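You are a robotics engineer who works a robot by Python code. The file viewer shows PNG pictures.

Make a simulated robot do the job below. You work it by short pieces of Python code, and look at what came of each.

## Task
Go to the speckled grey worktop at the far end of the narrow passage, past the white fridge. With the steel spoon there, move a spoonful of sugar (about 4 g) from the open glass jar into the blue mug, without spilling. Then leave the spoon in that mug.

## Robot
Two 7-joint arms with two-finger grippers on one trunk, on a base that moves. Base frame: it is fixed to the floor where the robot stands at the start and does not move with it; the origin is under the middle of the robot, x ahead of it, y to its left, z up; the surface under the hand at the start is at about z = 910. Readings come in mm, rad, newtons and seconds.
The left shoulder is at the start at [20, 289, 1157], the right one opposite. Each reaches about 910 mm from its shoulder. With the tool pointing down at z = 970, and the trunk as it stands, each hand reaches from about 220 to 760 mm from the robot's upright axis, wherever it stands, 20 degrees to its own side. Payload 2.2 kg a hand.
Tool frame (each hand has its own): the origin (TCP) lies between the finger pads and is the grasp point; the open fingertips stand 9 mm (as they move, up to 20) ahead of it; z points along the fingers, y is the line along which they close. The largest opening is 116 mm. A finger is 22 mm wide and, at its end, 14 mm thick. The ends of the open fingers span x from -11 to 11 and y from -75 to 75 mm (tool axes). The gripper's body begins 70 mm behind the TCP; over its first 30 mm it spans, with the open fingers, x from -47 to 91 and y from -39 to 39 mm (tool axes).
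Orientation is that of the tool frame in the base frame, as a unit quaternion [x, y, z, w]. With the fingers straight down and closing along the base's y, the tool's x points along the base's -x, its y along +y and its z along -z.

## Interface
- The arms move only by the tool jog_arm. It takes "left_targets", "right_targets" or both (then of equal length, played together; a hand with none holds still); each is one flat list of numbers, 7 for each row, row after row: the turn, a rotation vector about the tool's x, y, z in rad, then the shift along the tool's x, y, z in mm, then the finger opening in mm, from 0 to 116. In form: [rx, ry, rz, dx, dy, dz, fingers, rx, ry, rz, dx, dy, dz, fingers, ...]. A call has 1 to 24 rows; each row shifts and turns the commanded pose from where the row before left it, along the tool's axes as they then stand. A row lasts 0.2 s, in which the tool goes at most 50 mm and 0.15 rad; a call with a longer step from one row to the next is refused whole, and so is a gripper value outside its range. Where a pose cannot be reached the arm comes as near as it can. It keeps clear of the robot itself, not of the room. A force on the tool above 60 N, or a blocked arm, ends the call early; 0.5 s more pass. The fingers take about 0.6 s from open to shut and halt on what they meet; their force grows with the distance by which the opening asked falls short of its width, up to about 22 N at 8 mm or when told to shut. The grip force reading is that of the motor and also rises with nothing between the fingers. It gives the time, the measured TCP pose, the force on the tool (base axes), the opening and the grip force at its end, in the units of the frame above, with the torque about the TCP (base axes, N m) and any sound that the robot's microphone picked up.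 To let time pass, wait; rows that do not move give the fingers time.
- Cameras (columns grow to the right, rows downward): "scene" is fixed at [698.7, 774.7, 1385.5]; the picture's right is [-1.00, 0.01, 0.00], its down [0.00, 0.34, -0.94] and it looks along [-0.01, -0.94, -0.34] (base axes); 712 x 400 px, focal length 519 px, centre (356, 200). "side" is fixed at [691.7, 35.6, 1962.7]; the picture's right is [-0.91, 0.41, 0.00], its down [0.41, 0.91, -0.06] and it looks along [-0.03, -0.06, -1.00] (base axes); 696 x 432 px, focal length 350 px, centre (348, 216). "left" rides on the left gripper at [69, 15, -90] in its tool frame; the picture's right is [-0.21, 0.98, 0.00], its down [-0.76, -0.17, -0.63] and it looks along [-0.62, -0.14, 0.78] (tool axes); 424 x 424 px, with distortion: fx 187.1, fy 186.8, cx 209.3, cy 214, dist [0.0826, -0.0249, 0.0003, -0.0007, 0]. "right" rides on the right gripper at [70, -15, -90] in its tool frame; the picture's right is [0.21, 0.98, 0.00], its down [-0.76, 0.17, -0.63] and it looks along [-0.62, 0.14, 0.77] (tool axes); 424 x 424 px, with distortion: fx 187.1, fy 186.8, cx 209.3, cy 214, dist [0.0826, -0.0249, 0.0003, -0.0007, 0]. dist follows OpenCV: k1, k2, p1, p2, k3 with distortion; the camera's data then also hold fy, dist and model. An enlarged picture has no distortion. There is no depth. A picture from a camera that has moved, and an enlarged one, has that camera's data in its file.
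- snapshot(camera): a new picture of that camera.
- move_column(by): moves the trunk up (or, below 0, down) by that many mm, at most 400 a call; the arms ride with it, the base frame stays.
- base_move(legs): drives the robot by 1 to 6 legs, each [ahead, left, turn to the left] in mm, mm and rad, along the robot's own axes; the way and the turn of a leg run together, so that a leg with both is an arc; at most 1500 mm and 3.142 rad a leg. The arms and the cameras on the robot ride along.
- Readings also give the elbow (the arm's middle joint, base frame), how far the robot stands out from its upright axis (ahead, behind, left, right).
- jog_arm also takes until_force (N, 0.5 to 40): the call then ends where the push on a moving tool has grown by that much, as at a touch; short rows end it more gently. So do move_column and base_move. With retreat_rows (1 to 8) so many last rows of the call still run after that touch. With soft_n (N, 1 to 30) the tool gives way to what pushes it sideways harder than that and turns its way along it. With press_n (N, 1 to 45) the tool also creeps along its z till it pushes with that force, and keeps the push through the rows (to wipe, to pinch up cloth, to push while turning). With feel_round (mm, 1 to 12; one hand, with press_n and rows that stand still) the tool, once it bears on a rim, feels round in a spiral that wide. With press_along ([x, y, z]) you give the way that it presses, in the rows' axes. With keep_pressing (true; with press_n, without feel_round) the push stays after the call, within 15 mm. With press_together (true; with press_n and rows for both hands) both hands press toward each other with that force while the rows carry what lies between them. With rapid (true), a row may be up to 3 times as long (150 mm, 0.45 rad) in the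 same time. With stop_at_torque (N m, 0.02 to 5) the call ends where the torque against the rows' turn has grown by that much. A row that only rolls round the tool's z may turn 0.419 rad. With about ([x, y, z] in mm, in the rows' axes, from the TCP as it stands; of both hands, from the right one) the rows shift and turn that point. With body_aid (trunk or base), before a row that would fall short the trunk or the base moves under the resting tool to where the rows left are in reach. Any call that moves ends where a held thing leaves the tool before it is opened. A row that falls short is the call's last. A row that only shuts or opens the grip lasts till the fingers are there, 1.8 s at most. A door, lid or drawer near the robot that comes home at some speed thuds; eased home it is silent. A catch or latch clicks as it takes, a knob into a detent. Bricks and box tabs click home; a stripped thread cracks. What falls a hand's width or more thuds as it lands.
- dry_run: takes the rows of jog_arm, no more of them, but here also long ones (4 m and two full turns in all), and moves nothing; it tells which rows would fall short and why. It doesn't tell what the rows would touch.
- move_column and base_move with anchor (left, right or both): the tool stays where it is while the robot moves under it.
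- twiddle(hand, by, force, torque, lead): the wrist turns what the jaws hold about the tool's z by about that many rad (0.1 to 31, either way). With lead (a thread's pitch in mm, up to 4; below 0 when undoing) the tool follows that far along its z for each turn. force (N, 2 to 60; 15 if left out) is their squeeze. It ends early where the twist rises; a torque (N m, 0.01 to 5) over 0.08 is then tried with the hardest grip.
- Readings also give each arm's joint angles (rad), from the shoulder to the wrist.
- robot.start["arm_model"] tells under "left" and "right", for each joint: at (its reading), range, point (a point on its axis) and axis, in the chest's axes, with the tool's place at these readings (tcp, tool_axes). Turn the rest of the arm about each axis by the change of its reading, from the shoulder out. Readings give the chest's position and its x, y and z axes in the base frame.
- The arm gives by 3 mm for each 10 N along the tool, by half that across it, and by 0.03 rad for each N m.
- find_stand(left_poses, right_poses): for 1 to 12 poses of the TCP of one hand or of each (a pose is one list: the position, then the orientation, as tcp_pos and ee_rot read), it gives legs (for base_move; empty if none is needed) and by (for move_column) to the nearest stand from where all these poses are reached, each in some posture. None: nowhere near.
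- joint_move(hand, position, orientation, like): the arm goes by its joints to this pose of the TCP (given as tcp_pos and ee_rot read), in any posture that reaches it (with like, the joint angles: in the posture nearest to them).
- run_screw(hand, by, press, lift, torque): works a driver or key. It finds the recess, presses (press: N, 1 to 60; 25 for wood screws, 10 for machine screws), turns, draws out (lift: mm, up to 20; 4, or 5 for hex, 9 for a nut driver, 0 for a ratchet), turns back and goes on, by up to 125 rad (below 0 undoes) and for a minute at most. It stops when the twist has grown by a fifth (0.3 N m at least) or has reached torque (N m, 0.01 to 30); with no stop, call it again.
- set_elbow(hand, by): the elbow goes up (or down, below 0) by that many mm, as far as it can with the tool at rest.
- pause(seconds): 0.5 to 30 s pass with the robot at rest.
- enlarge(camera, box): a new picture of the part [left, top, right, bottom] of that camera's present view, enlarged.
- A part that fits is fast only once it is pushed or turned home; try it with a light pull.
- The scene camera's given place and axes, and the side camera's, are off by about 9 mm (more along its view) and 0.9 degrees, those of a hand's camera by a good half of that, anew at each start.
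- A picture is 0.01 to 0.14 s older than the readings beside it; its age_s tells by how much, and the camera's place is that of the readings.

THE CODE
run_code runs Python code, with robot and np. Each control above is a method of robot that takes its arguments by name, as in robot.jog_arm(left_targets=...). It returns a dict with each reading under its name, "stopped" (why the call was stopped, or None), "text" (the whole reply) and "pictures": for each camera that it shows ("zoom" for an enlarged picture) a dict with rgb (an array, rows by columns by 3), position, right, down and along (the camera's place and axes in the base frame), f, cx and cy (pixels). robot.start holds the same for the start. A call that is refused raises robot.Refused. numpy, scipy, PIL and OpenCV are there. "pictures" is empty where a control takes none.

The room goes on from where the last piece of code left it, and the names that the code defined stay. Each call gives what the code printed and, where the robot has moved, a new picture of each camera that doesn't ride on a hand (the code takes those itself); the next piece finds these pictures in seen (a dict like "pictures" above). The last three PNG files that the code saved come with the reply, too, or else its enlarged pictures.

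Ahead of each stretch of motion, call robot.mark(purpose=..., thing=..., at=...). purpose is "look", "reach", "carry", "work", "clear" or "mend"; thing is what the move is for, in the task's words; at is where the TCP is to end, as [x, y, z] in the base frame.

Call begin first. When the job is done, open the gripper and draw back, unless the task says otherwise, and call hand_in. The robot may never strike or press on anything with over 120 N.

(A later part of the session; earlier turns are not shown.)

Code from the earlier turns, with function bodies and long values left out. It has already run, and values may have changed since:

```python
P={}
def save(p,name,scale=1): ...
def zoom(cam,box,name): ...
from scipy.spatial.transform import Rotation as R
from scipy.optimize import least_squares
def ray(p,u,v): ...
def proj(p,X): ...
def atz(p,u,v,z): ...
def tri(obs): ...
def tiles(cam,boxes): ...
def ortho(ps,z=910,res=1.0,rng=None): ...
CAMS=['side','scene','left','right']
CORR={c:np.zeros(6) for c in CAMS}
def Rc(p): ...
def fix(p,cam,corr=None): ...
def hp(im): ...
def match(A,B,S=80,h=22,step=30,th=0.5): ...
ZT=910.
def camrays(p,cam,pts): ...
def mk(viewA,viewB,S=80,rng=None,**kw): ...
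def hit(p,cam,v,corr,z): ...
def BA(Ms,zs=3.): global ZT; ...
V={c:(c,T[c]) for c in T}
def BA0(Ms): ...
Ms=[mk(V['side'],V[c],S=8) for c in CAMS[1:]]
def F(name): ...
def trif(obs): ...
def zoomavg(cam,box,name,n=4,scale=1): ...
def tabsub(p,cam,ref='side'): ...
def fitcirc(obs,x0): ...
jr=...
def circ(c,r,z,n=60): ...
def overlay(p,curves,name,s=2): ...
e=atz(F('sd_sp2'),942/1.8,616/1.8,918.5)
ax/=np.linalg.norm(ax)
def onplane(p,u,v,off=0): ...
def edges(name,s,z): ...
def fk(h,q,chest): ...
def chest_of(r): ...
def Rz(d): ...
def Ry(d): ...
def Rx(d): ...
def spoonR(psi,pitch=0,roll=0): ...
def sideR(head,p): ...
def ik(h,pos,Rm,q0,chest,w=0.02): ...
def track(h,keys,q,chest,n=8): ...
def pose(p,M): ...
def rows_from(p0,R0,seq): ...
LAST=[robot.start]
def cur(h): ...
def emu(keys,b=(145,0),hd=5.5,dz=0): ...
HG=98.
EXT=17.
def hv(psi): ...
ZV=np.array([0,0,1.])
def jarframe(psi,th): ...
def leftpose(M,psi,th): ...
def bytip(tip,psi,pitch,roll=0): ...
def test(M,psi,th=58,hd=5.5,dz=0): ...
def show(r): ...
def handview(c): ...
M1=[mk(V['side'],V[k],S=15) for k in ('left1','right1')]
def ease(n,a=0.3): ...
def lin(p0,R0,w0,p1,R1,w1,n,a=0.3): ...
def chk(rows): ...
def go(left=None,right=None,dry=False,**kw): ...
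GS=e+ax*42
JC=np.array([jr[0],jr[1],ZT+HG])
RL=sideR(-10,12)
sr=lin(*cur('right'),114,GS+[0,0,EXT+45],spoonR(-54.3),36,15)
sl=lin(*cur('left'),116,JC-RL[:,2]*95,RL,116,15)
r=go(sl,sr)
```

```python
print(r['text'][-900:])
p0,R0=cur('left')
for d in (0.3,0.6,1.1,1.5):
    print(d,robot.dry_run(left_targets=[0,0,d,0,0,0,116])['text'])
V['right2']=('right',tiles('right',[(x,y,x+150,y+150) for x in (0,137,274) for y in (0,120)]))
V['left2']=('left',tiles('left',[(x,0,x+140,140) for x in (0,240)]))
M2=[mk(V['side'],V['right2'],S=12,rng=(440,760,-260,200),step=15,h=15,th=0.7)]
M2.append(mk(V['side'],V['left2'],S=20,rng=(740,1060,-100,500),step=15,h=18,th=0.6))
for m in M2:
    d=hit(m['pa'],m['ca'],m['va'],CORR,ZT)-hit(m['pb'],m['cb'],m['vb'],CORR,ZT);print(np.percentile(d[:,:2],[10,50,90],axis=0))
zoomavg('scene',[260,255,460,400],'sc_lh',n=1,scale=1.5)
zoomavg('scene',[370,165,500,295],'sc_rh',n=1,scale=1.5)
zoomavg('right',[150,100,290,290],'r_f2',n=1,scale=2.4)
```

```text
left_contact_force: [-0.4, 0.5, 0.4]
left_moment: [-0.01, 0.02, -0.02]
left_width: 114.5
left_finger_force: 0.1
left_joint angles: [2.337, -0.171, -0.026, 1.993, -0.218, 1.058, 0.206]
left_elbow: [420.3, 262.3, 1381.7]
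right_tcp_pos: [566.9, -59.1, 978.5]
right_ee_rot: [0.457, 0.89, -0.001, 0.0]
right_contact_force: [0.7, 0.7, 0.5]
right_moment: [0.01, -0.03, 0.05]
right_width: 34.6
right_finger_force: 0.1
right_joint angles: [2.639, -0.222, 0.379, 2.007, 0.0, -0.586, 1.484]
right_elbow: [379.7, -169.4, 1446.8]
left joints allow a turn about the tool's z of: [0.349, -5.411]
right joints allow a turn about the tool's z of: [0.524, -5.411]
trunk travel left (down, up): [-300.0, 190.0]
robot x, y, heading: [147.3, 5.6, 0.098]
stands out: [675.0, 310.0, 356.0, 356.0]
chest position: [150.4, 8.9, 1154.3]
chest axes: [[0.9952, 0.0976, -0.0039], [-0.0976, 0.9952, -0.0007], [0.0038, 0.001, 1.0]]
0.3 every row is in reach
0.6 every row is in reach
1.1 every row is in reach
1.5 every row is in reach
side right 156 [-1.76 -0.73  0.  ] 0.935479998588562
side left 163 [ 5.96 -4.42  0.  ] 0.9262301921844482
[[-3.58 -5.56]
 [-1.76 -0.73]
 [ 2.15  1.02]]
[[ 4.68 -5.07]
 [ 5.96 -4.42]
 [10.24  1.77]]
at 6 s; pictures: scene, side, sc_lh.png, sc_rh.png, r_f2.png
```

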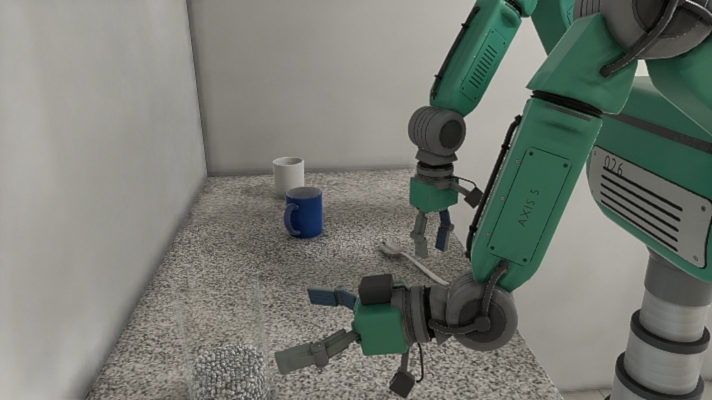

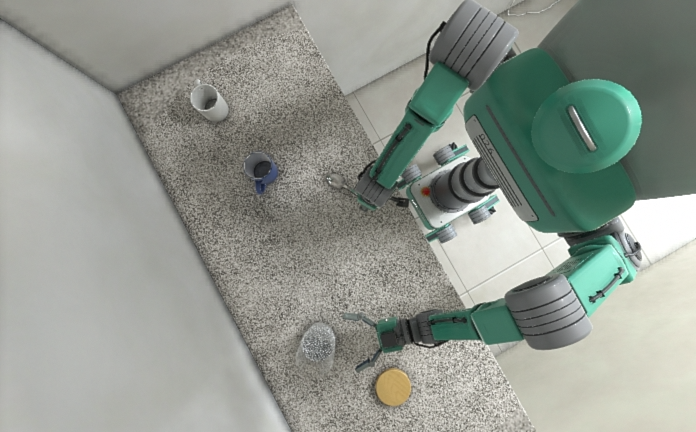

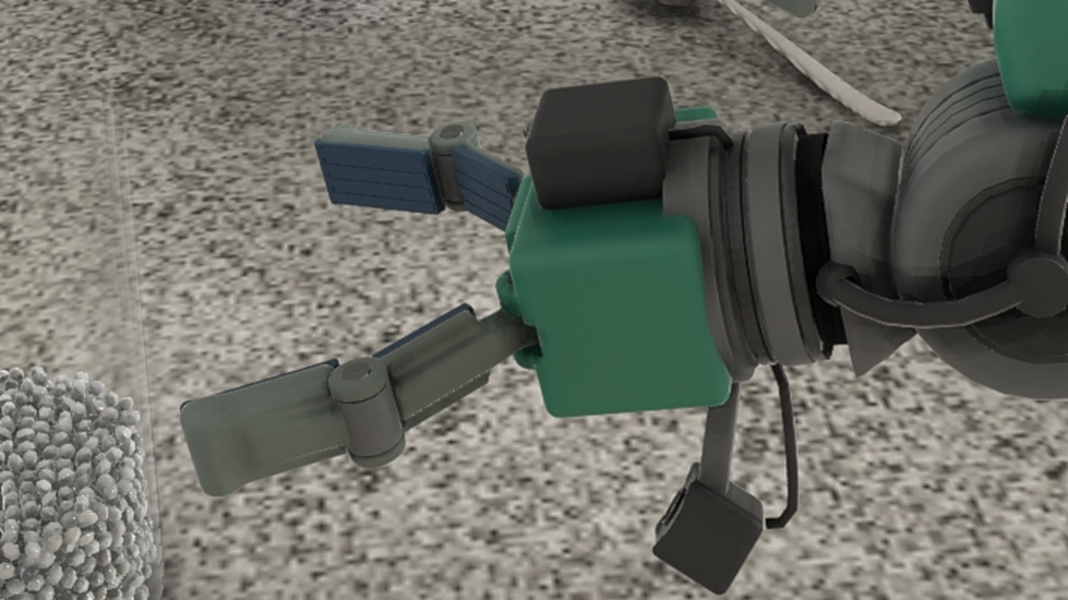

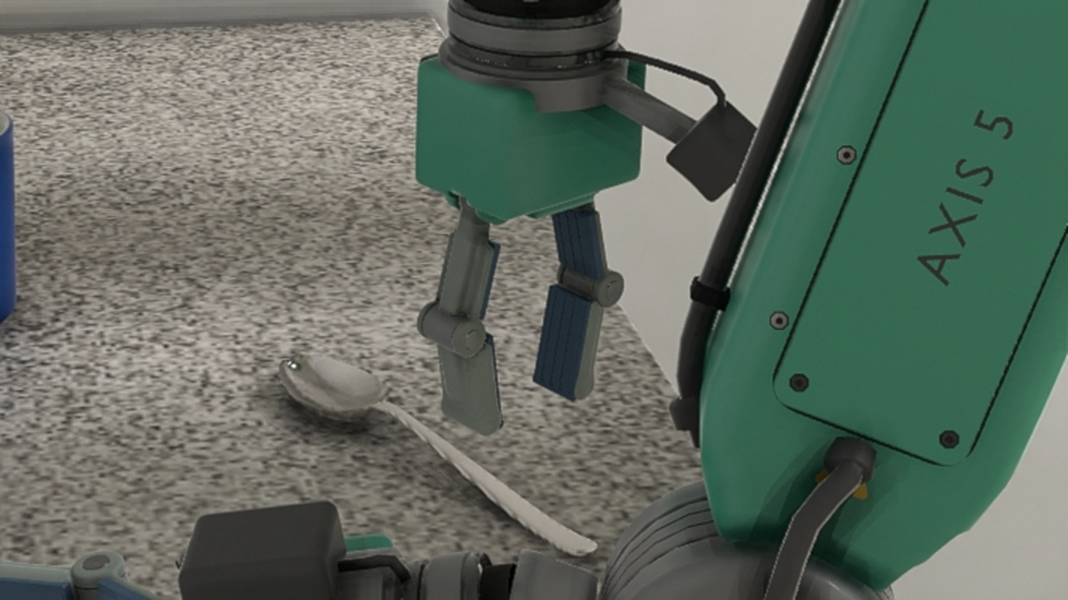

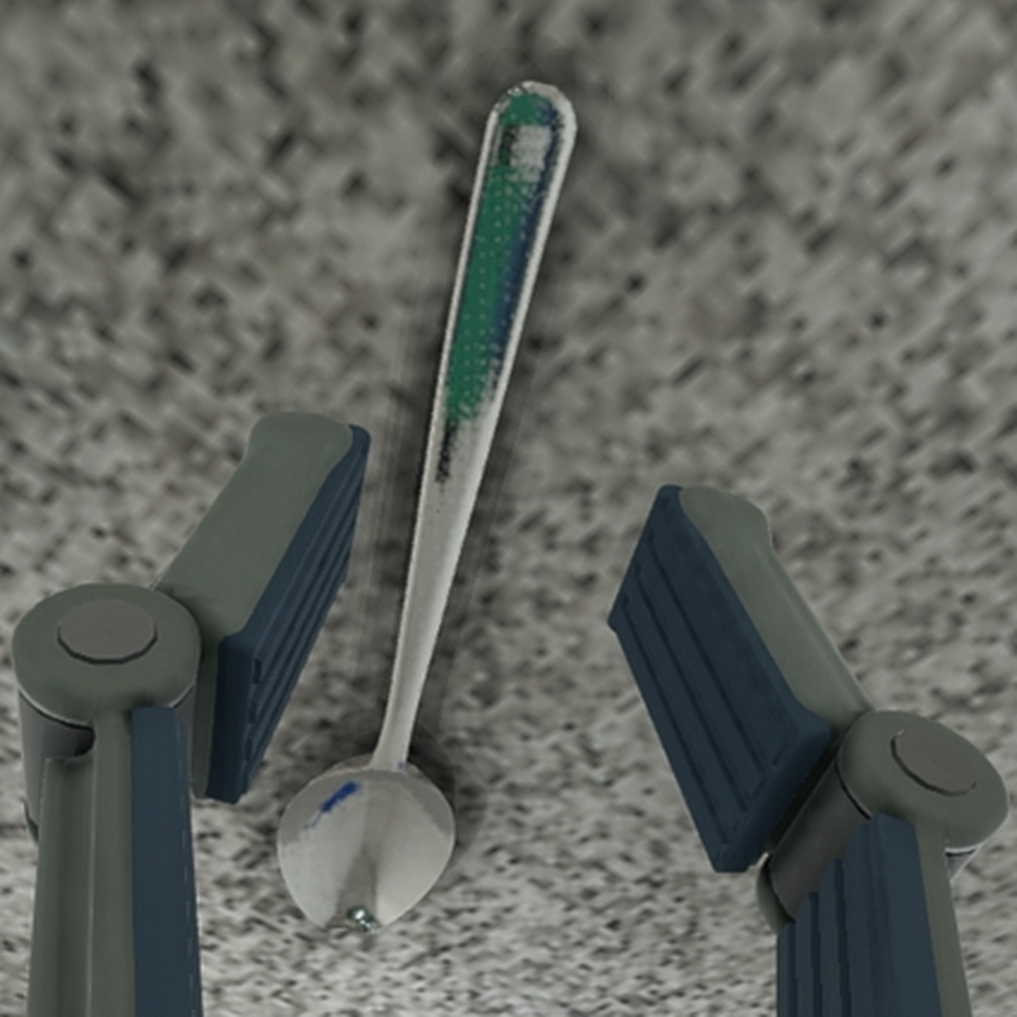

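```python
print(robot.dry_run(left_targets=[0,0,0.12,0,0,0,116]*11)['text'])
print(robot.dry_run(right_targets=[0,0,-0.14,0,0,-3,36]*18)['text'])
ALL=Ms+M1+M2
PRE=[0,1,1,0,0,0,0]
def BA2(ALL,PRE,extra=()):
    global ZT
    hv_=[k for k,m in enumerate(ALL) if m['cb'] in('left','right')]
    def f(x,ret=False):
        corr={c:x[6*i:6*i+6] for i,c in enumerate(CAMS)};z=x[24];off=x[25:28];res=[];st=[]
        for k,m in enumerate(ALL):
            c2=dict(corr)
            if k in hv_:
                dv=x[28+6*hv_.index(k):][:6];c2[m['cb']]=corr[m['cb']]+dv;res+=[dv[:3]/0.6,dv[3:]/0.0015]
            b=hit(m['pb'],m['cb'],m['vb'],c2,z)[:,:2]
            if PRE[k]: b=b+off[:2]+off[2]*np.c_[-b[:,1],b[:,0]]
            er=hit(m['pa'],m['ca'],m['va'],corr,z)[:,:2]-b
            n=np.linalg.norm(er,axis=1,keepdims=True);st.append(np.median(n))
            res.append((er/np.sqrt(1+(n/1.5)**2)).ravel()/0.5*min(1,np.sqrt(60/len(er))))
        for c in CAMS:
            s=1 if c in('side','scene') else .55
            res+= [corr[c][:3]/(6*s),corr[c][3:]/(0.011*s)]
        res+=[[(z-910)/10],off/[3,3,.004]]
        for g in extra: res.append(g(corr,z))
        return st if ret else np.concatenate(res)
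    x0=np.r_[np.concatenate([CORR[c] for c in CAMS]),ZT,np.zeros(3+6*len(hv_))]
    xs=np.r_[np.tile([1,1,1,.002,.002,.002],4),1,1,1,.002,np.tile([1,1,1,.002,.002,.002],len(hv_))]
    s=least_squares(f,x0,x_scale=xs,max_nfev=60)
    sd=np.sqrt(np.diag(np.linalg.inv(s.jac.T@s.jac)))
    for i,c in enumerate(CAMS):
        CORR[c]=s.x[6*i:6*i+6];print(c,CORR[c][:3],np.degrees(CORR[c][3:]),'sd',sd[6*i:6*i+3],np.degrees(sd[6*i+3:6*i+6]))
    ZT=s.x[24];print('z',ZT,sd[24],'off',s.x[25:28],np.array(f(s.x,True)));print(s.x[28:].reshape(-1,6)*[1,1,1,57,57,57])
BA2(ALL,PRE)
M2=[mk(V['side'],V['right2'],S=8,rng=(440,760,-260,200),step=15,h=15,th=0.8),mk(V['side'],V['left2'],S=8,rng=(740,1060,-100,500),step=15,h=18,th=0.8)]
ALL=Ms+M1+M2;BA2(ALL,PRE)
pR,RR=cur('right')
for a,b in [((368,430),(660,487)),((345,580),(609,622))]:
    for (u,v),y in ((a,-17.3),(b,17.3)):
        o,d=ray(F('r_f2'),u/2.4,v/2.4);o=RR.T@(o-pR);d=RR.T@d;print('pad corner',o+d*(y-o[1])/d[1])
print(RR.T@(F('r_f2')['position']-pR))
```

```text
every row is in reach
every row is in reach
side [ 2.33 -6.21  2.95] [ 0.96  0.55 -0.63] sd [1.04 1.08 1.71] [0.04 0.05 0.07]
scene [ -1.36   4.04 -12.23] [-0.73 -0.71  0.59] sd [1.08 0.71 2.  ] [0.01 0.07 0.03]
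left [ 3.63  1.51 -1.97] [ 0.11 -0.21  0.15] sd [1.03 0.7  0.88] [0.05 0.07 0.06]
right [-4.   -2.58  0.23] [ 0.29 -0.74  0.1 ] sd [0.92 0.8  0.81] [0.06 0.07 0.07]
z 910.2661494736479 0.8897297614719641 off [ 0.79  0.21 -0.  ] [0.02 0.04 0.03 0.07 0.06 0.1  0.12]
[[ 0.05  0.35 -0.36 -0.02 -0.   -0.01]
 [-0.02 -0.42  0.46  0.06 -0.01  0.  ]
 [ 0.09  0.1   0.21 -0.03 -0.04 -0.04]
 [ 0.37 -0.16 -0.06  0.   -0.04 -0.02]
 [-0.47  0.5  -0.4  -0.05  0.    0.02]
 [-0.02 -0.41  0.08  0.05  0.03  0.07]]
side right 145 [ 0.21 -0.55  0.  ] 0.9586688876152039
side left 157 [-2.06  2.55  0.  ] 0.9395895600318909
side [ 2.38 -6.18  2.9 ] [ 0.96  0.55 -0.63] sd [1.04 1.08 1.71] [0.04 0.05 0.07]
scene [ -1.39   4.05 -12.31] [-0.73 -0.7   0.6 ] sd [1.08 0.71 2.  ] [0.01 0.07 0.03]
left [ 3.67  1.51 -1.99] [ 0.11 -0.22  0.16] sd [1.03 0.7  0.88] [0.05 0.07 0.06]
right [-3.96 -2.58  0.2 ] [ 0.29 -0.74  0.1 ] sd [0.92 0.81 0.81] [0.06 0.07 0.07]
z 910.2684230700178 0.890410696298014 off [ 0.78  0.23 -0.  ] [0.02 0.04 0.03 0.07 0.06 0.06 0.08]
[[ 0.06  0.36 -0.36 -0.01 -0.   -0.01]
 [-0.03 -0.43  0.46  0.06 -0.01  0.  ]
 [ 0.1   0.1   0.21 -0.03 -0.04 -0.05]
 [ 0.37 -0.16 -0.06 -0.   -0.04 -0.02]
 [-0.47  0.5  -0.39 -0.04  0.    0.02]
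 [-0.04 -0.41  0.08  0.05  0.03  0.07]]
pad corner [ 28.52 -17.3  -13.19]
pad corner [13.68 17.3  12.62]
pad corner [ 26.31 -17.3  -30.85]
pad corner [-6.31 17.3  11.68]
[ 70.97 -18.42 -88.25]
at 6 s; pictures: scene, side
```

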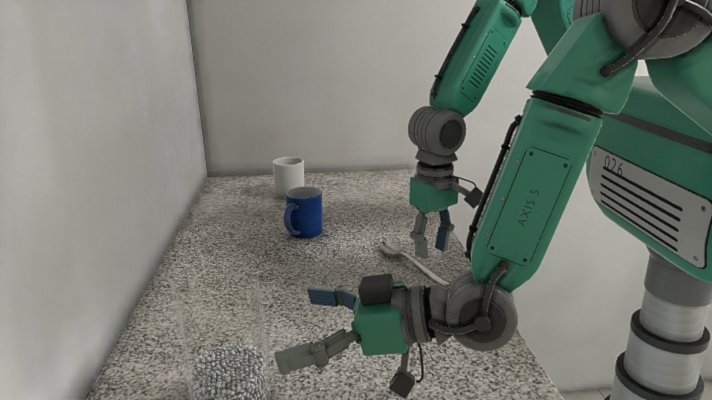

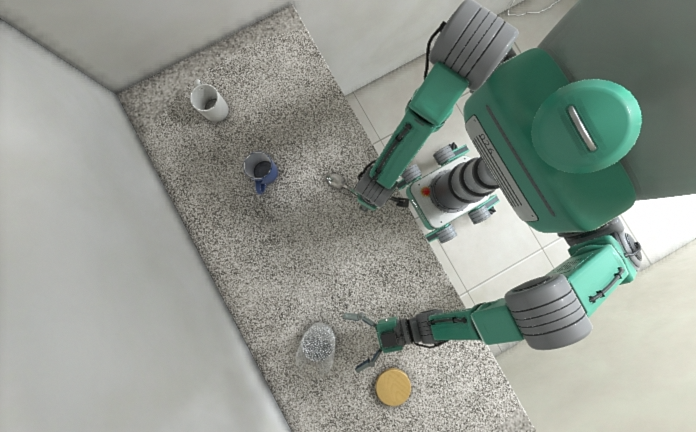

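```python
for o in ([('sc_rh',575/1.5,399/1.5),('r_f2',366/2.4,428/2.4)],[('sc_rh',534/1.5,380/1.5),('r_f2',345/2.4,582/2.4)]):
    X,er=trif(o);print('tip',RR.T@(X-pR),er)
e,er=trif([('sd_sp2',942/1.8,616/1.8),('sc_sp2',1006/1.8,614/1.8),('r_f2',537/2.4,82/2.4)]);print(e,er)
nk,er=trif([('sd_sp2',472/1.8,333/1.8),('sc_sp2',508/1.8,268/1.8),('r_f2',387/2.4,766/2.4)]);print(nk,er)
tp,er=trif([('sd_sp2',245/1.8,205/1.8),('sc_sp2',276/1.8,168/1.8),('r_f2',358/2.4,930/2.4)]);print(tp,er)
ax=(nk-e)*[1,1,0];ax/=np.linalg.norm(ax);nrm=np.cross([0,0,1],ax);print(np.degrees(np.arctan2(ax[1],ax[0])))
for uv in [(1002,613),(950,589),(900,556),(850,520),(800,481),(700,403),(600,326)]:
    X=onplane(F('sc_sp2'),uv[0]/1.8,uv[1]/1.8);print('sc',(X-e)@ax,X[2]-ZT)
for a,b,z in [((486,130),(577,130),913),((457,300),(533,300),913),((437,400),(504,400),915),((422,500),(476,500),917)]:
    A=atz(F('r_f2'),a[0]/2.4,a[1]/2.4,z);B=atz(F('r_f2'),b[0]/2.4,b[1]/2.4,z);print('handle in tool',RR.T@(A-pR),RR.T@(B-pR))
jr=fitcirc([('l_rim',2,[(203,465),(222,410),(270,365),(320,338),(570,293),(650,318),(690,510),(280,582),(400,603),(215,520)]),
('sd_rim',1.5,[(342,395),(350,345),(690,410),(670,495),(360,475)]),
('sc_rim',1.5,[(207,410),(235,335),(780,250),(815,275),(240,488),(320,522),(800,405),(755,445)])],[862,256,1080,45])
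mg=fitcirc([('sc_mug',1,[(244,106),(454,95),(350,65),(350,137)]),('sd_mug',1,[(231,190),(409,190),(320,101),(320,279)])],[814,-262,1008,38])
zoomavg('left',[100,0,340,240],'l_j2',n=2)
overlay(F('l_j2'),[circ(jr,47.5,jr[2]),circ(jr,49.5,ZT+5),circ(jr,45,965),circ(jr,49.5,1010)],'a.png',2.4)
zoomavg('left',[135,10,225,100],'l_gr',n=2,scale=2.4)
```

```text
tip [ 12.33 -17.18  16.  ] [0.11 0.11]
tip [-10.13 -16.45  16.06] [0.32 0.32]
[541.8  -26.75 912.61] [0.85 0.34 0.95]
[ 616.02 -129.47  925.47] [0.76 0.81 0.97]
[ 654.11 -178.18  923.15] [1.96 1.14 1.21]
-54.150901561603696
sc 0.9557897682119679 2.476375057302789
sc 12.91355023504567 1.5372858877086628
sc 24.75174286123244 2.461378537056703
sc 36.841758937709564 3.9651281277705266
sc 49.18383040655856 6.063724981825885
sc 74.54904911667929 10.376726111485254
sc 100.85814716838877 14.655832801102747
handle in tool [34.53 -7.27 65.48] [37.19  5.21 65.46]
handle in tool [ 9.52 -6.1  65.5 ] [12.    5.46 65.48]
handle in tool [-6.98 -5.93 63.52] [-4.66  4.81 63.5 ]
handle in tool [-25.34  -4.87  61.53] [-23.35   4.3   61.51]
[ 864.68  254.03 1074.38   47.94] [-0.41  0.69  0.53 -0.09  1.01  0.12  0.46  0.28 -1.12 -0.97 -0.33 -0.65 -3.01 -0.39 -0.4   0.01  2.35  0.83  0.73  0.81  0.39 -0.97 -0.7 ]
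[ 816.88 -264.75 1005.5    39.94] [-0.75 -0.22  0.13  0.15 -0.02 -0.38  0.38  0.67]
at 6 s; pictures: l_j2.png, a.png, l_gr.png
```

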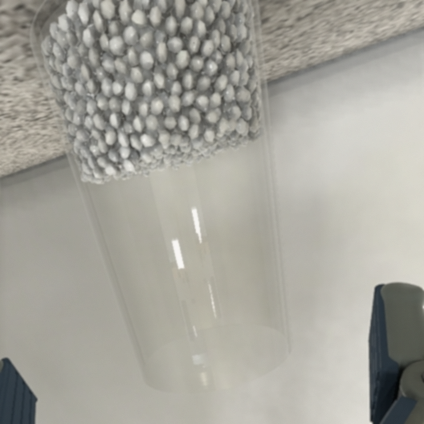

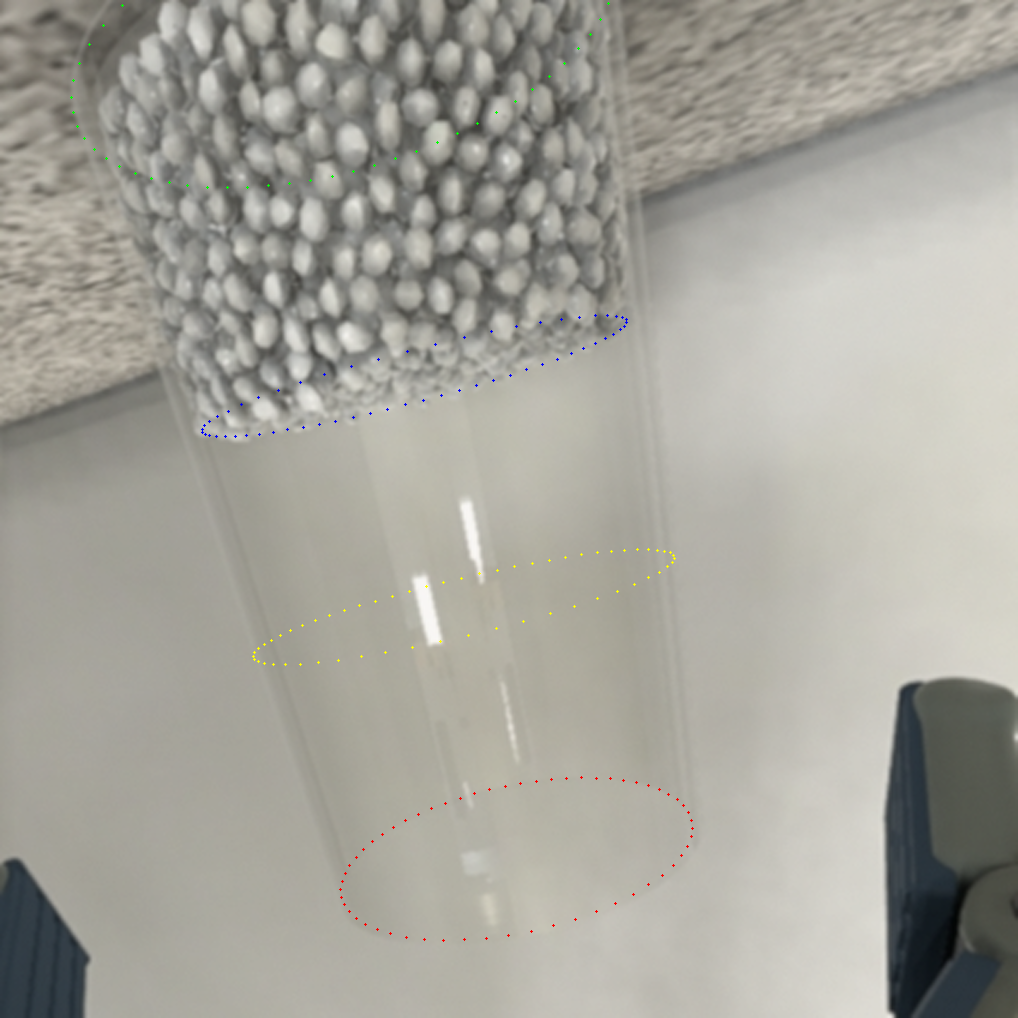

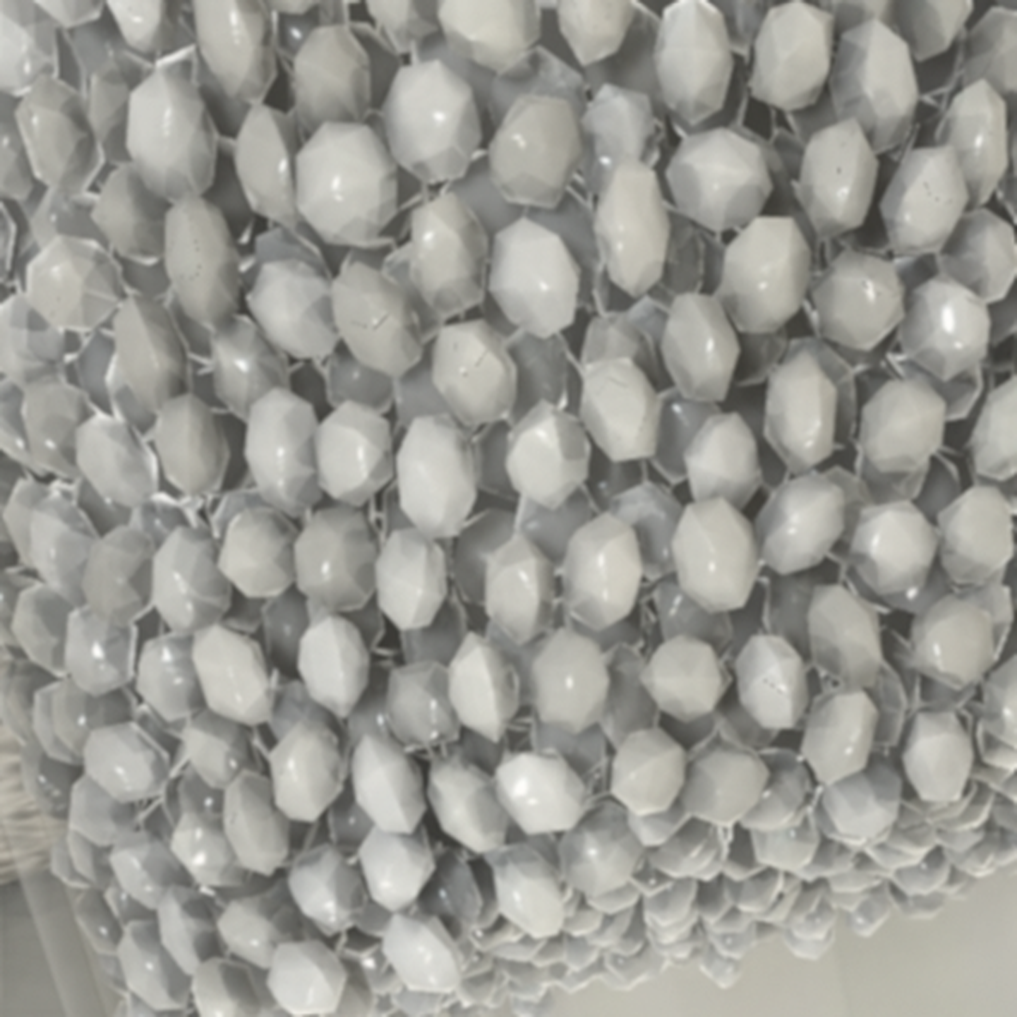

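```python
G=[(170,135),(345,185),(432,120),(537,150),(633,228),(720,180),(838,192),(925,200),(447,255),(535,278),(765,273),(858,300),(945,328),(700,347),(620,410),(474,372),(376,318),(295,308),(200,262),(148,365),(247,368),(192,443),(282,450),(354,452),(436,475),(547,455),(723,460),(800,410),(902,428),(803,523),(893,545),(714,553),(603,570),(518,587),(411,578),(335,558),(256,552),(190,578),(232,675),(333,665),(483,685),(570,680),(685,678),(772,682),(844,635),(425,705),(268,165),(620,130),(306,772),(388,785),(467,805),(540,792),(648,770),(728,785),(840,735)]
def oncyl(p,u,v,c,r):
    o,d=ray(p,u,v);oo=o[:2]-c[:2];dd=d[:2];A=dd@dd;B=oo@dd;C=oo@oo-r*r;t=(-B-np.sqrt(B*B-A*C))/A;return o+t*d
X=np.array([oncyl(F('l_gr'),u/2.4,v/2.4,jr,43.5) for u,v in G])
U=np.c_[43.5*np.arctan2(X[:,1]-jr[1],-(X[:,0]-jr[0])),X[:,2]]
from scipy.spatial import Delaunay,cKDTree
d,_=cKDTree(X).query(X,4);print('nn',np.percentile(d[:,1],[10,50,90]),np.median(d[:,2]),np.median(d[:,3]))
tr=U[Delaunay(U).simplices];ar=np.abs((tr[:,1,0]-tr[:,0,0])*(tr[:,2,1]-tr[:,0,1])-(tr[:,1,1]-tr[:,0,1])*(tr[:,2,0]-tr[:,0,0]))/2
ml=np.max([np.linalg.norm(tr[:,i]-tr[:,i-1],axis=1) for i in range(3)],0);print('area per grain',2*ar[ml<10].mean(),U.min(0),U.max(0))
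q=F('l_gr');print('mm per px',np.mean((X-q['position'])@q['along'])/q['f']/2.4)
```

```text
nn [4.23 4.94 5.56] 5.395397482003068 5.80183715910414
area per grain 29.36214722537293 [-16.67 926.29] [ 33.64 963.02]
mm per px 0.058399966340121276
at 6 s; pictures: none, as the robot has not moved
```

```python
HG=92.;JH=164.
JC=np.array([jr[0],jr[1],ZT+HG]);LG=JC+RL[:,2]*2
GS=e+ax*43;GS[2]=ZT;RS=spoonR(-54.15)
sl=lin(*cur('left'),116,LG,RL,116,7,a=0.45)
sr=lin(*cur('right'),36,GS+[0,0,25],RS,23,7,a=0.45)
robot.mark(purpose='reach',thing='steel spoon (right hand) and glass jar (left hand)',at=[float(x) for x in GS+[0,0,18]])
r=go(sl,sr)
print(LG,GS)
if not r['stopped']:
    r=robot.jog_arm(right_targets=[0,0,0,0,0,2,23]*2+[0,0,0,0,0,1,23]*8,until_force=2.5);show(r)
zoomavg('right',[150,100,290,290],'r_f3',n=1,scale=2.4)
p=robot.snapshot(camera='left')['pictures']['left']; P['l_3']=p; save(p,'left3.png',2)
```

```text
left (7, np.float64(0.001), np.float64(23.6))
right (7, np.float64(0.001), np.float64(9.8))
t 8.0 stopped None
left [866.7, 255.4, 1002.4] [0.07, 0.774, -0.055, 0.626] F [-0.1, -0.9, -0.1] M [0.0, 0.0, -0.02] w 114.5 gf 0.0 
   q [2.131, -0.175, -0.026, 1.593, -0.209, 0.859, 0.218] elbow [460.6, 265.2, 1321.9]
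right [566.1, -62.0, 934.9] [0.457, 0.89, 0.001, 0.001] F [0.2, 0.6, 0.5] M [0.0, 0.01, -0.01] w 21.7 gf 0.2 
   q [2.548, -0.258, 0.354, 2.021, 0.003, -0.473, 1.477] elbow [404.3, -151.4, 1427.4]
base [147.3, 5.6, 0.098] chest [150.3, 7.8, 1155.5]
left joints allow a turn about the tool's z of : [0.524, -5.585]
right joints allow a turn about the tool's z of : [0.175, -5.411]
[ 866.61  253.69 1001.85] [566.99 -61.61 910.27]
t 9.5 stopped stopped in row 5 (right hand): the force on the tool changed by as much as was asked; the commanded pose now lies on the row's line, as far along as the tool got
left [867.1, 255.2, 1002.4] [0.069, 0.774, -0.054, 0.627] F [-0.3, 0.5, 0.3] M [0.0, 0.0, 0.02] w 114.5 gf 0.1 
   q [2.131, -0.175, -0.026, 1.592, -0.208, 0.857, 0.218] elbow [462.9, 263.8, 1321.4]
right [566.7, -61.3, 930.0] [0.457, 0.89, 0.001, 0.001] F [-0.5, 1.2, 1.7] M [0.01, 0.03, -0.02] w 21.7 gf 0.0 
   q [2.536, -0.26, 0.349, 2.023, 0.003, -0.461, 1.475] elbow [405.3, -154.2, 1428.9]
base [147.3, 5.6, 0.098] chest [150.1, 7.9, 1155.5]
right joints allow a turn about the tool's z of : [0.175, -5.411]
stopped in row 5 (right hand) : the force on the tool changed by as much as was asked; the commanded pose now lies on the row's line, as far along as the tool got
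at 9 s; pictures: scene, side, r_f3.png, left3.png
```

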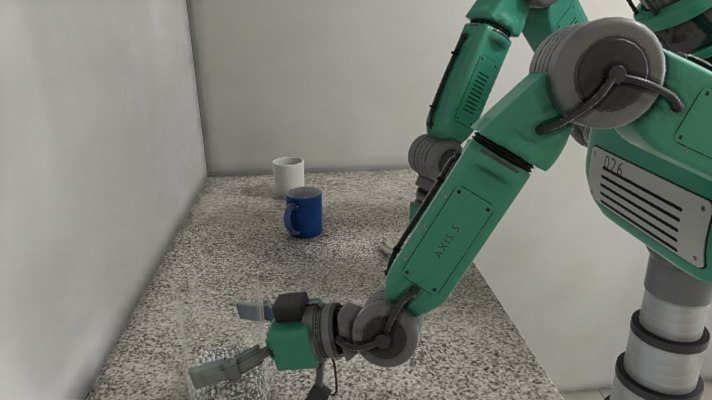

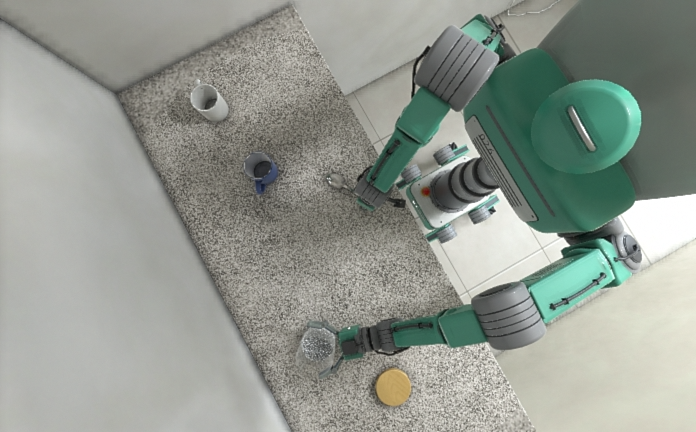

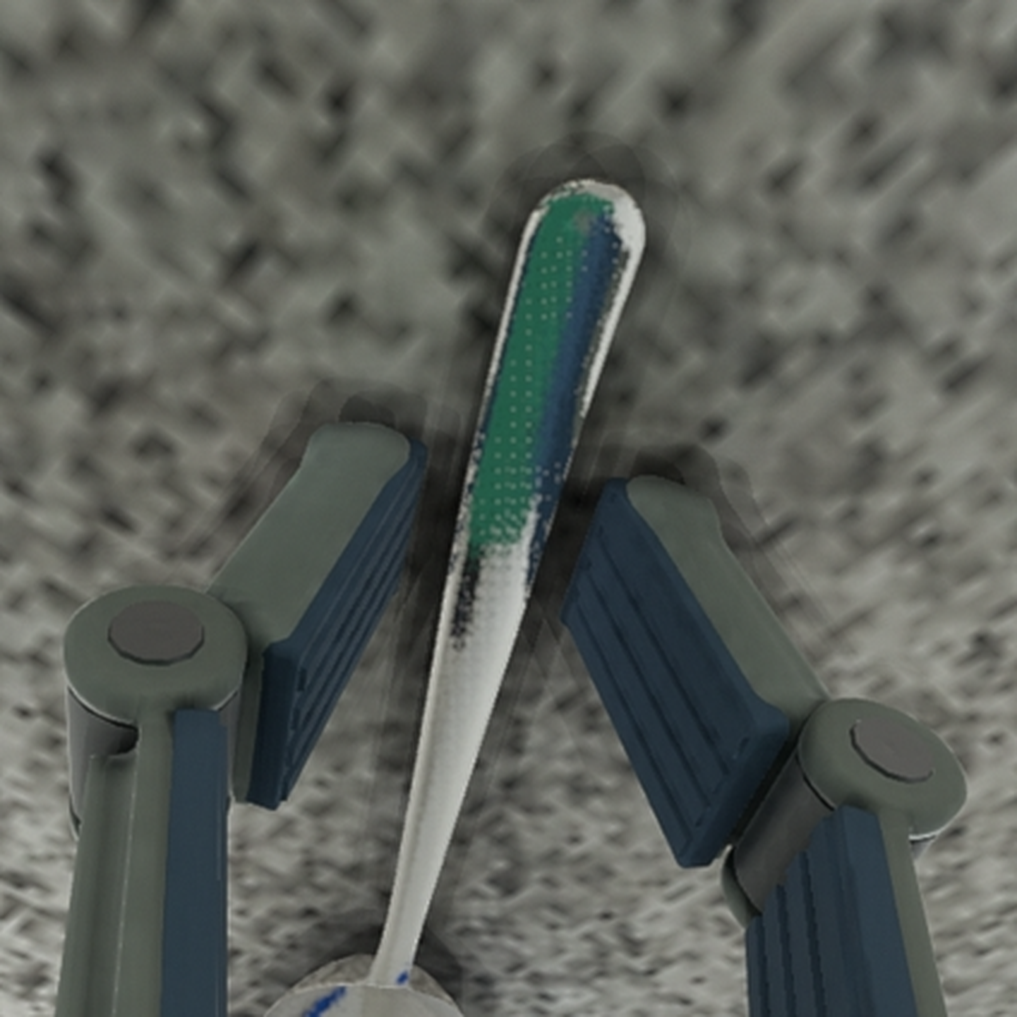

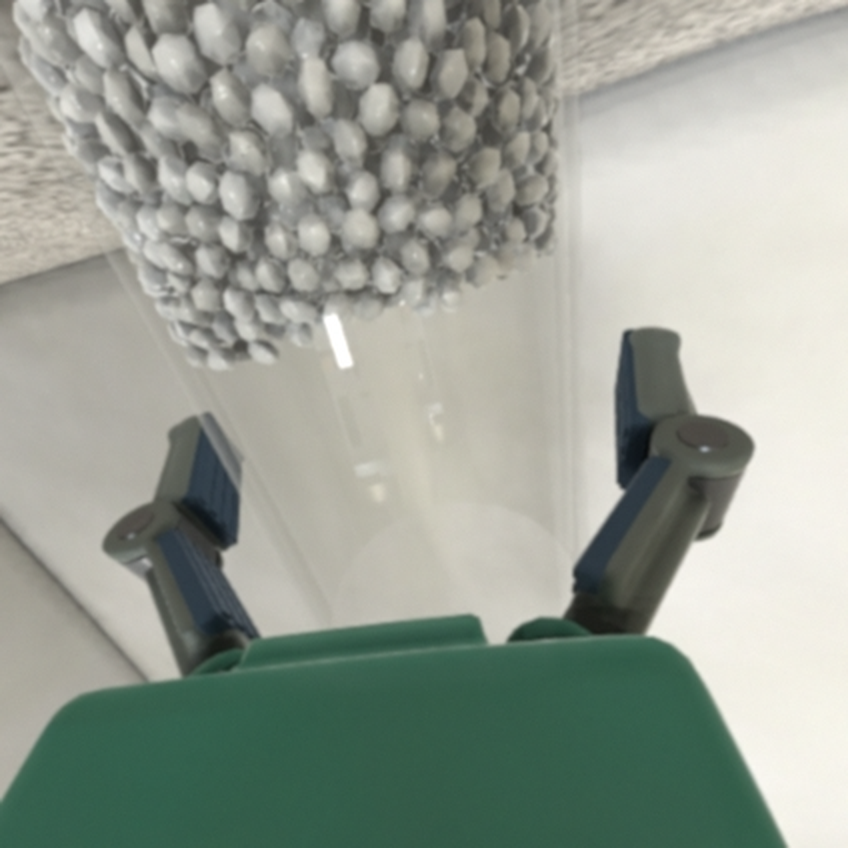

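```python
robot.mark(purpose='reach',thing='steel spoon (right hand) and glass jar (left hand)',at=[566.7,-61.3,930.6])
r=robot.jog_arm(left_targets=[0,0,0,0,-0.6,0,108, 0,0,0,0,-0.4,0,102, 0,0,0,0,0,0,96, 0,0,0,0,0,0,86],
                right_targets=[0,0,0,0,0,-0.6,18, 0,0,0,0,0,0,13, 0,0,0,0,0,0,8, 0,0,0,0,0,0,0]);show(r)
zoomavg('right',[150,100,290,290],'r_f4',n=1,scale=2.4)
zoomavg('side',[270,300,400,400],'sd_4',n=1,scale=1.5)
```

```text
t 11.0 stopped None
left [866.1, 253.3, 1002.4] [0.068, 0.775, -0.054, 0.626] F [-0.7, 0.1, 0.5] M [-0.01, 0.0, -0.05] w 100.3 gf 21.3 
   q [2.133, -0.176, -0.024, 1.592, -0.206, 0.853, 0.218] elbow [460.7, 264.3, 1322.7]
right [566.9, -62.1, 930.7] [0.456, 0.89, 0.001, -0.002] F [-0.6, 0.6, -0.2] M [0.0, -0.02, 0.05] w 10.2 gf 21.5 
   q [2.534, -0.253, 0.351, 2.019, 0.003, -0.466, 1.471] elbow [406.5, -150.7, 1426.8]
base [147.3, 5.6, 0.098] chest [150.2, 8.0, 1155.5]
right_mean force : [-0.18, 0.09, 0.1]
left joints allow a turn about the tool's z of : [0.524, -5.585]
right joints allow a turn about the tool's z of : [0.175, -5.411]
left_mean force : [-0.33, 0.92, 0.04]
at 11 s; pictures: scene, side, r_f4.png, sd_4.png
```

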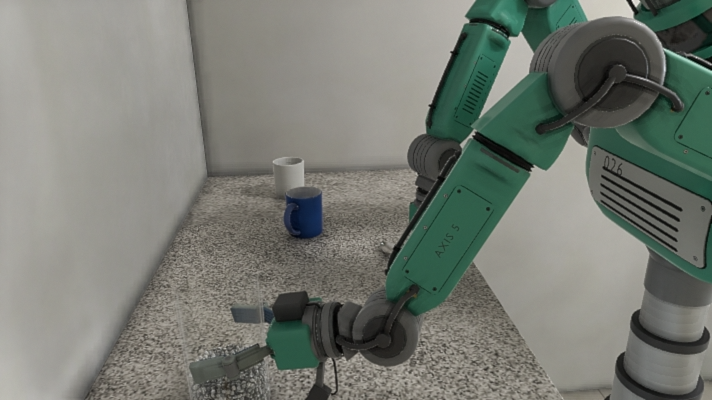

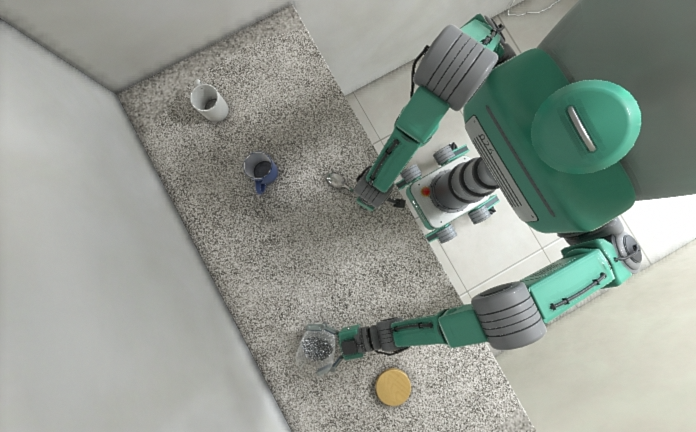

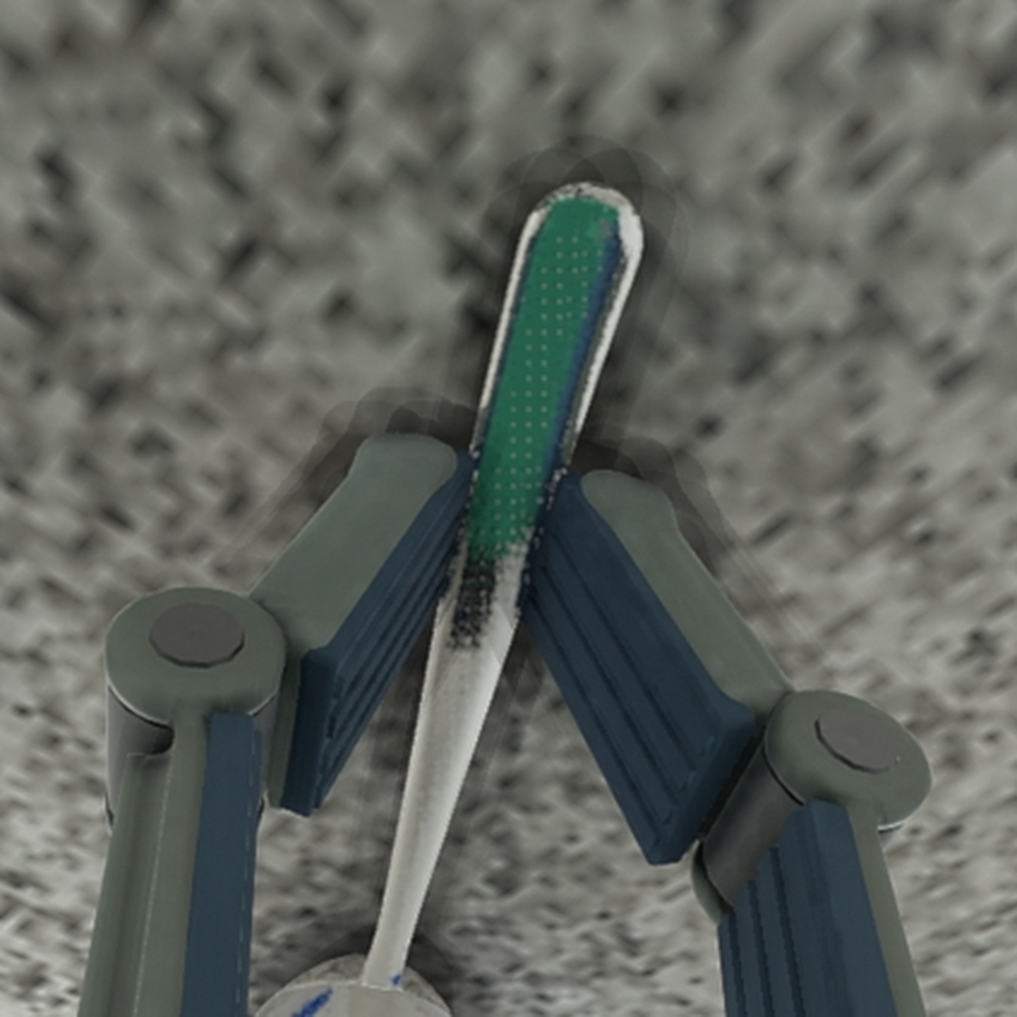

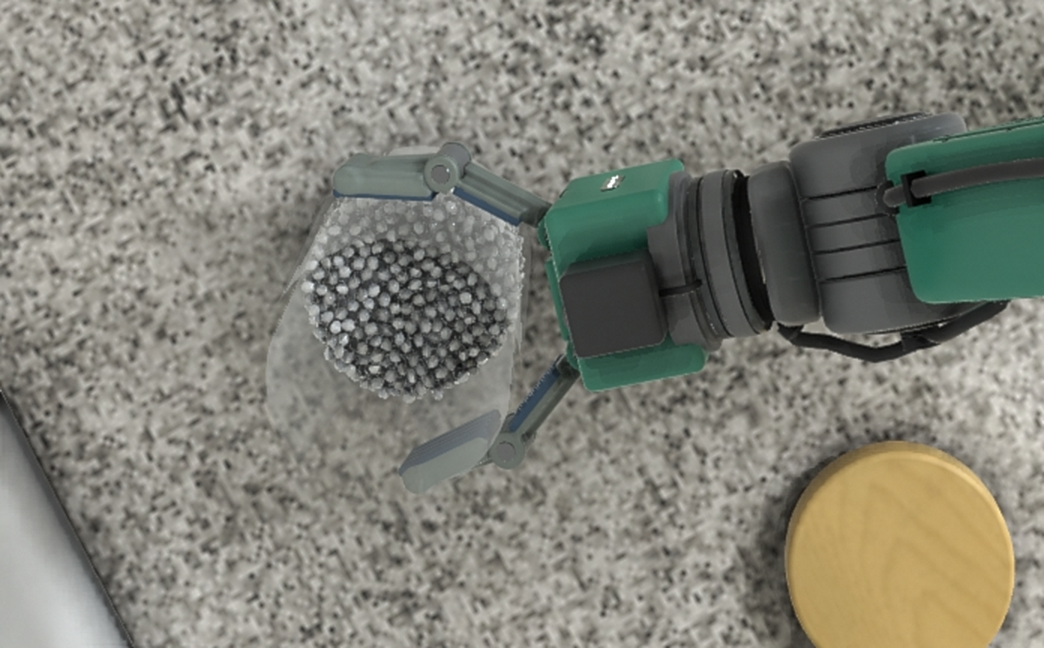

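```python
pL0,RL0=cur('left');pR0,RR0=cur('right')
def intool(X,p,M): return M.T@(np.array(X)-p)
SP={k:intool(v,pR0,RR0) for k,v in dict(end=e,neck=nk,tip=tp).items()};print(SP)
JM_T=intool([jr[0],jr[1],ZT+JH],pL0,RL0);JA_T=RL0.T@ZV;print(JM_T,JA_T)
sl=lin(pL0,RL0,86,pL0+[-4,-6,45],RL0,86,6,a=0.5)
sr=lin(pR0,RR0,0,pR0+[6,-8,65],RR0,0,6,a=0.5)
robot.mark(purpose='carry',thing='steel spoon (right hand) and glass jar (left hand)',at=[float(x) for x in sr[-1][0]])
r=go(sl,sr)
zoomavg('right',[150,100,290,290],'r_f5',n=1,scale=2.4)
zoomavg('scene',[140,220,400,400],'sc_5',n=1,scale=1.5)
```

```text
{'end': array([43.27,  0.28, 18.28]), 'neck': array([-83.39,   0.52,   4.86]), 'tip': array([-145.19,    2.98,    6.91])}
[-69.94   0.58 -16.61] [-0.98  0.   -0.21]
left (6, np.float64(0.0), np.float64(12.3))
right (6, np.float64(0.0), np.float64(17.8))
t 12.9 stopped None
left [861.8, 249.5, 1048.7] [0.067, 0.773, -0.055, 0.628] F [0.1, 2.3, 2.4] M [-0.05, 0.03, -0.02] w 100.0 gf 21.7 
   q [2.239, -0.178, -0.005, 1.639, -0.215, 0.801, 0.234] elbow [442.1, 264.1, 1353.4]
right [572.1, -70.0, 997.4] [0.456, 0.89, 0.001, -0.003] F [0.9, 0.0, 0.2] M [0.01, 0.0, 0.03] w 10.2 gf 21.4 
   q [2.67, -0.192, 0.36, 2.007, 0.009, -0.625, 1.443] elbow [373.8, -177.6, 1462.1]
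base [147.3, 5.7, 0.098] chest [149.8, 8.1, 1155.5]
left joints allow a turn about the tool's z of : [0.349, -5.585]
right joints allow a turn about the tool's z of : [0.698, -5.411]
at 13 s; pictures: scene, side, r_f5.png, sc_5.png
```

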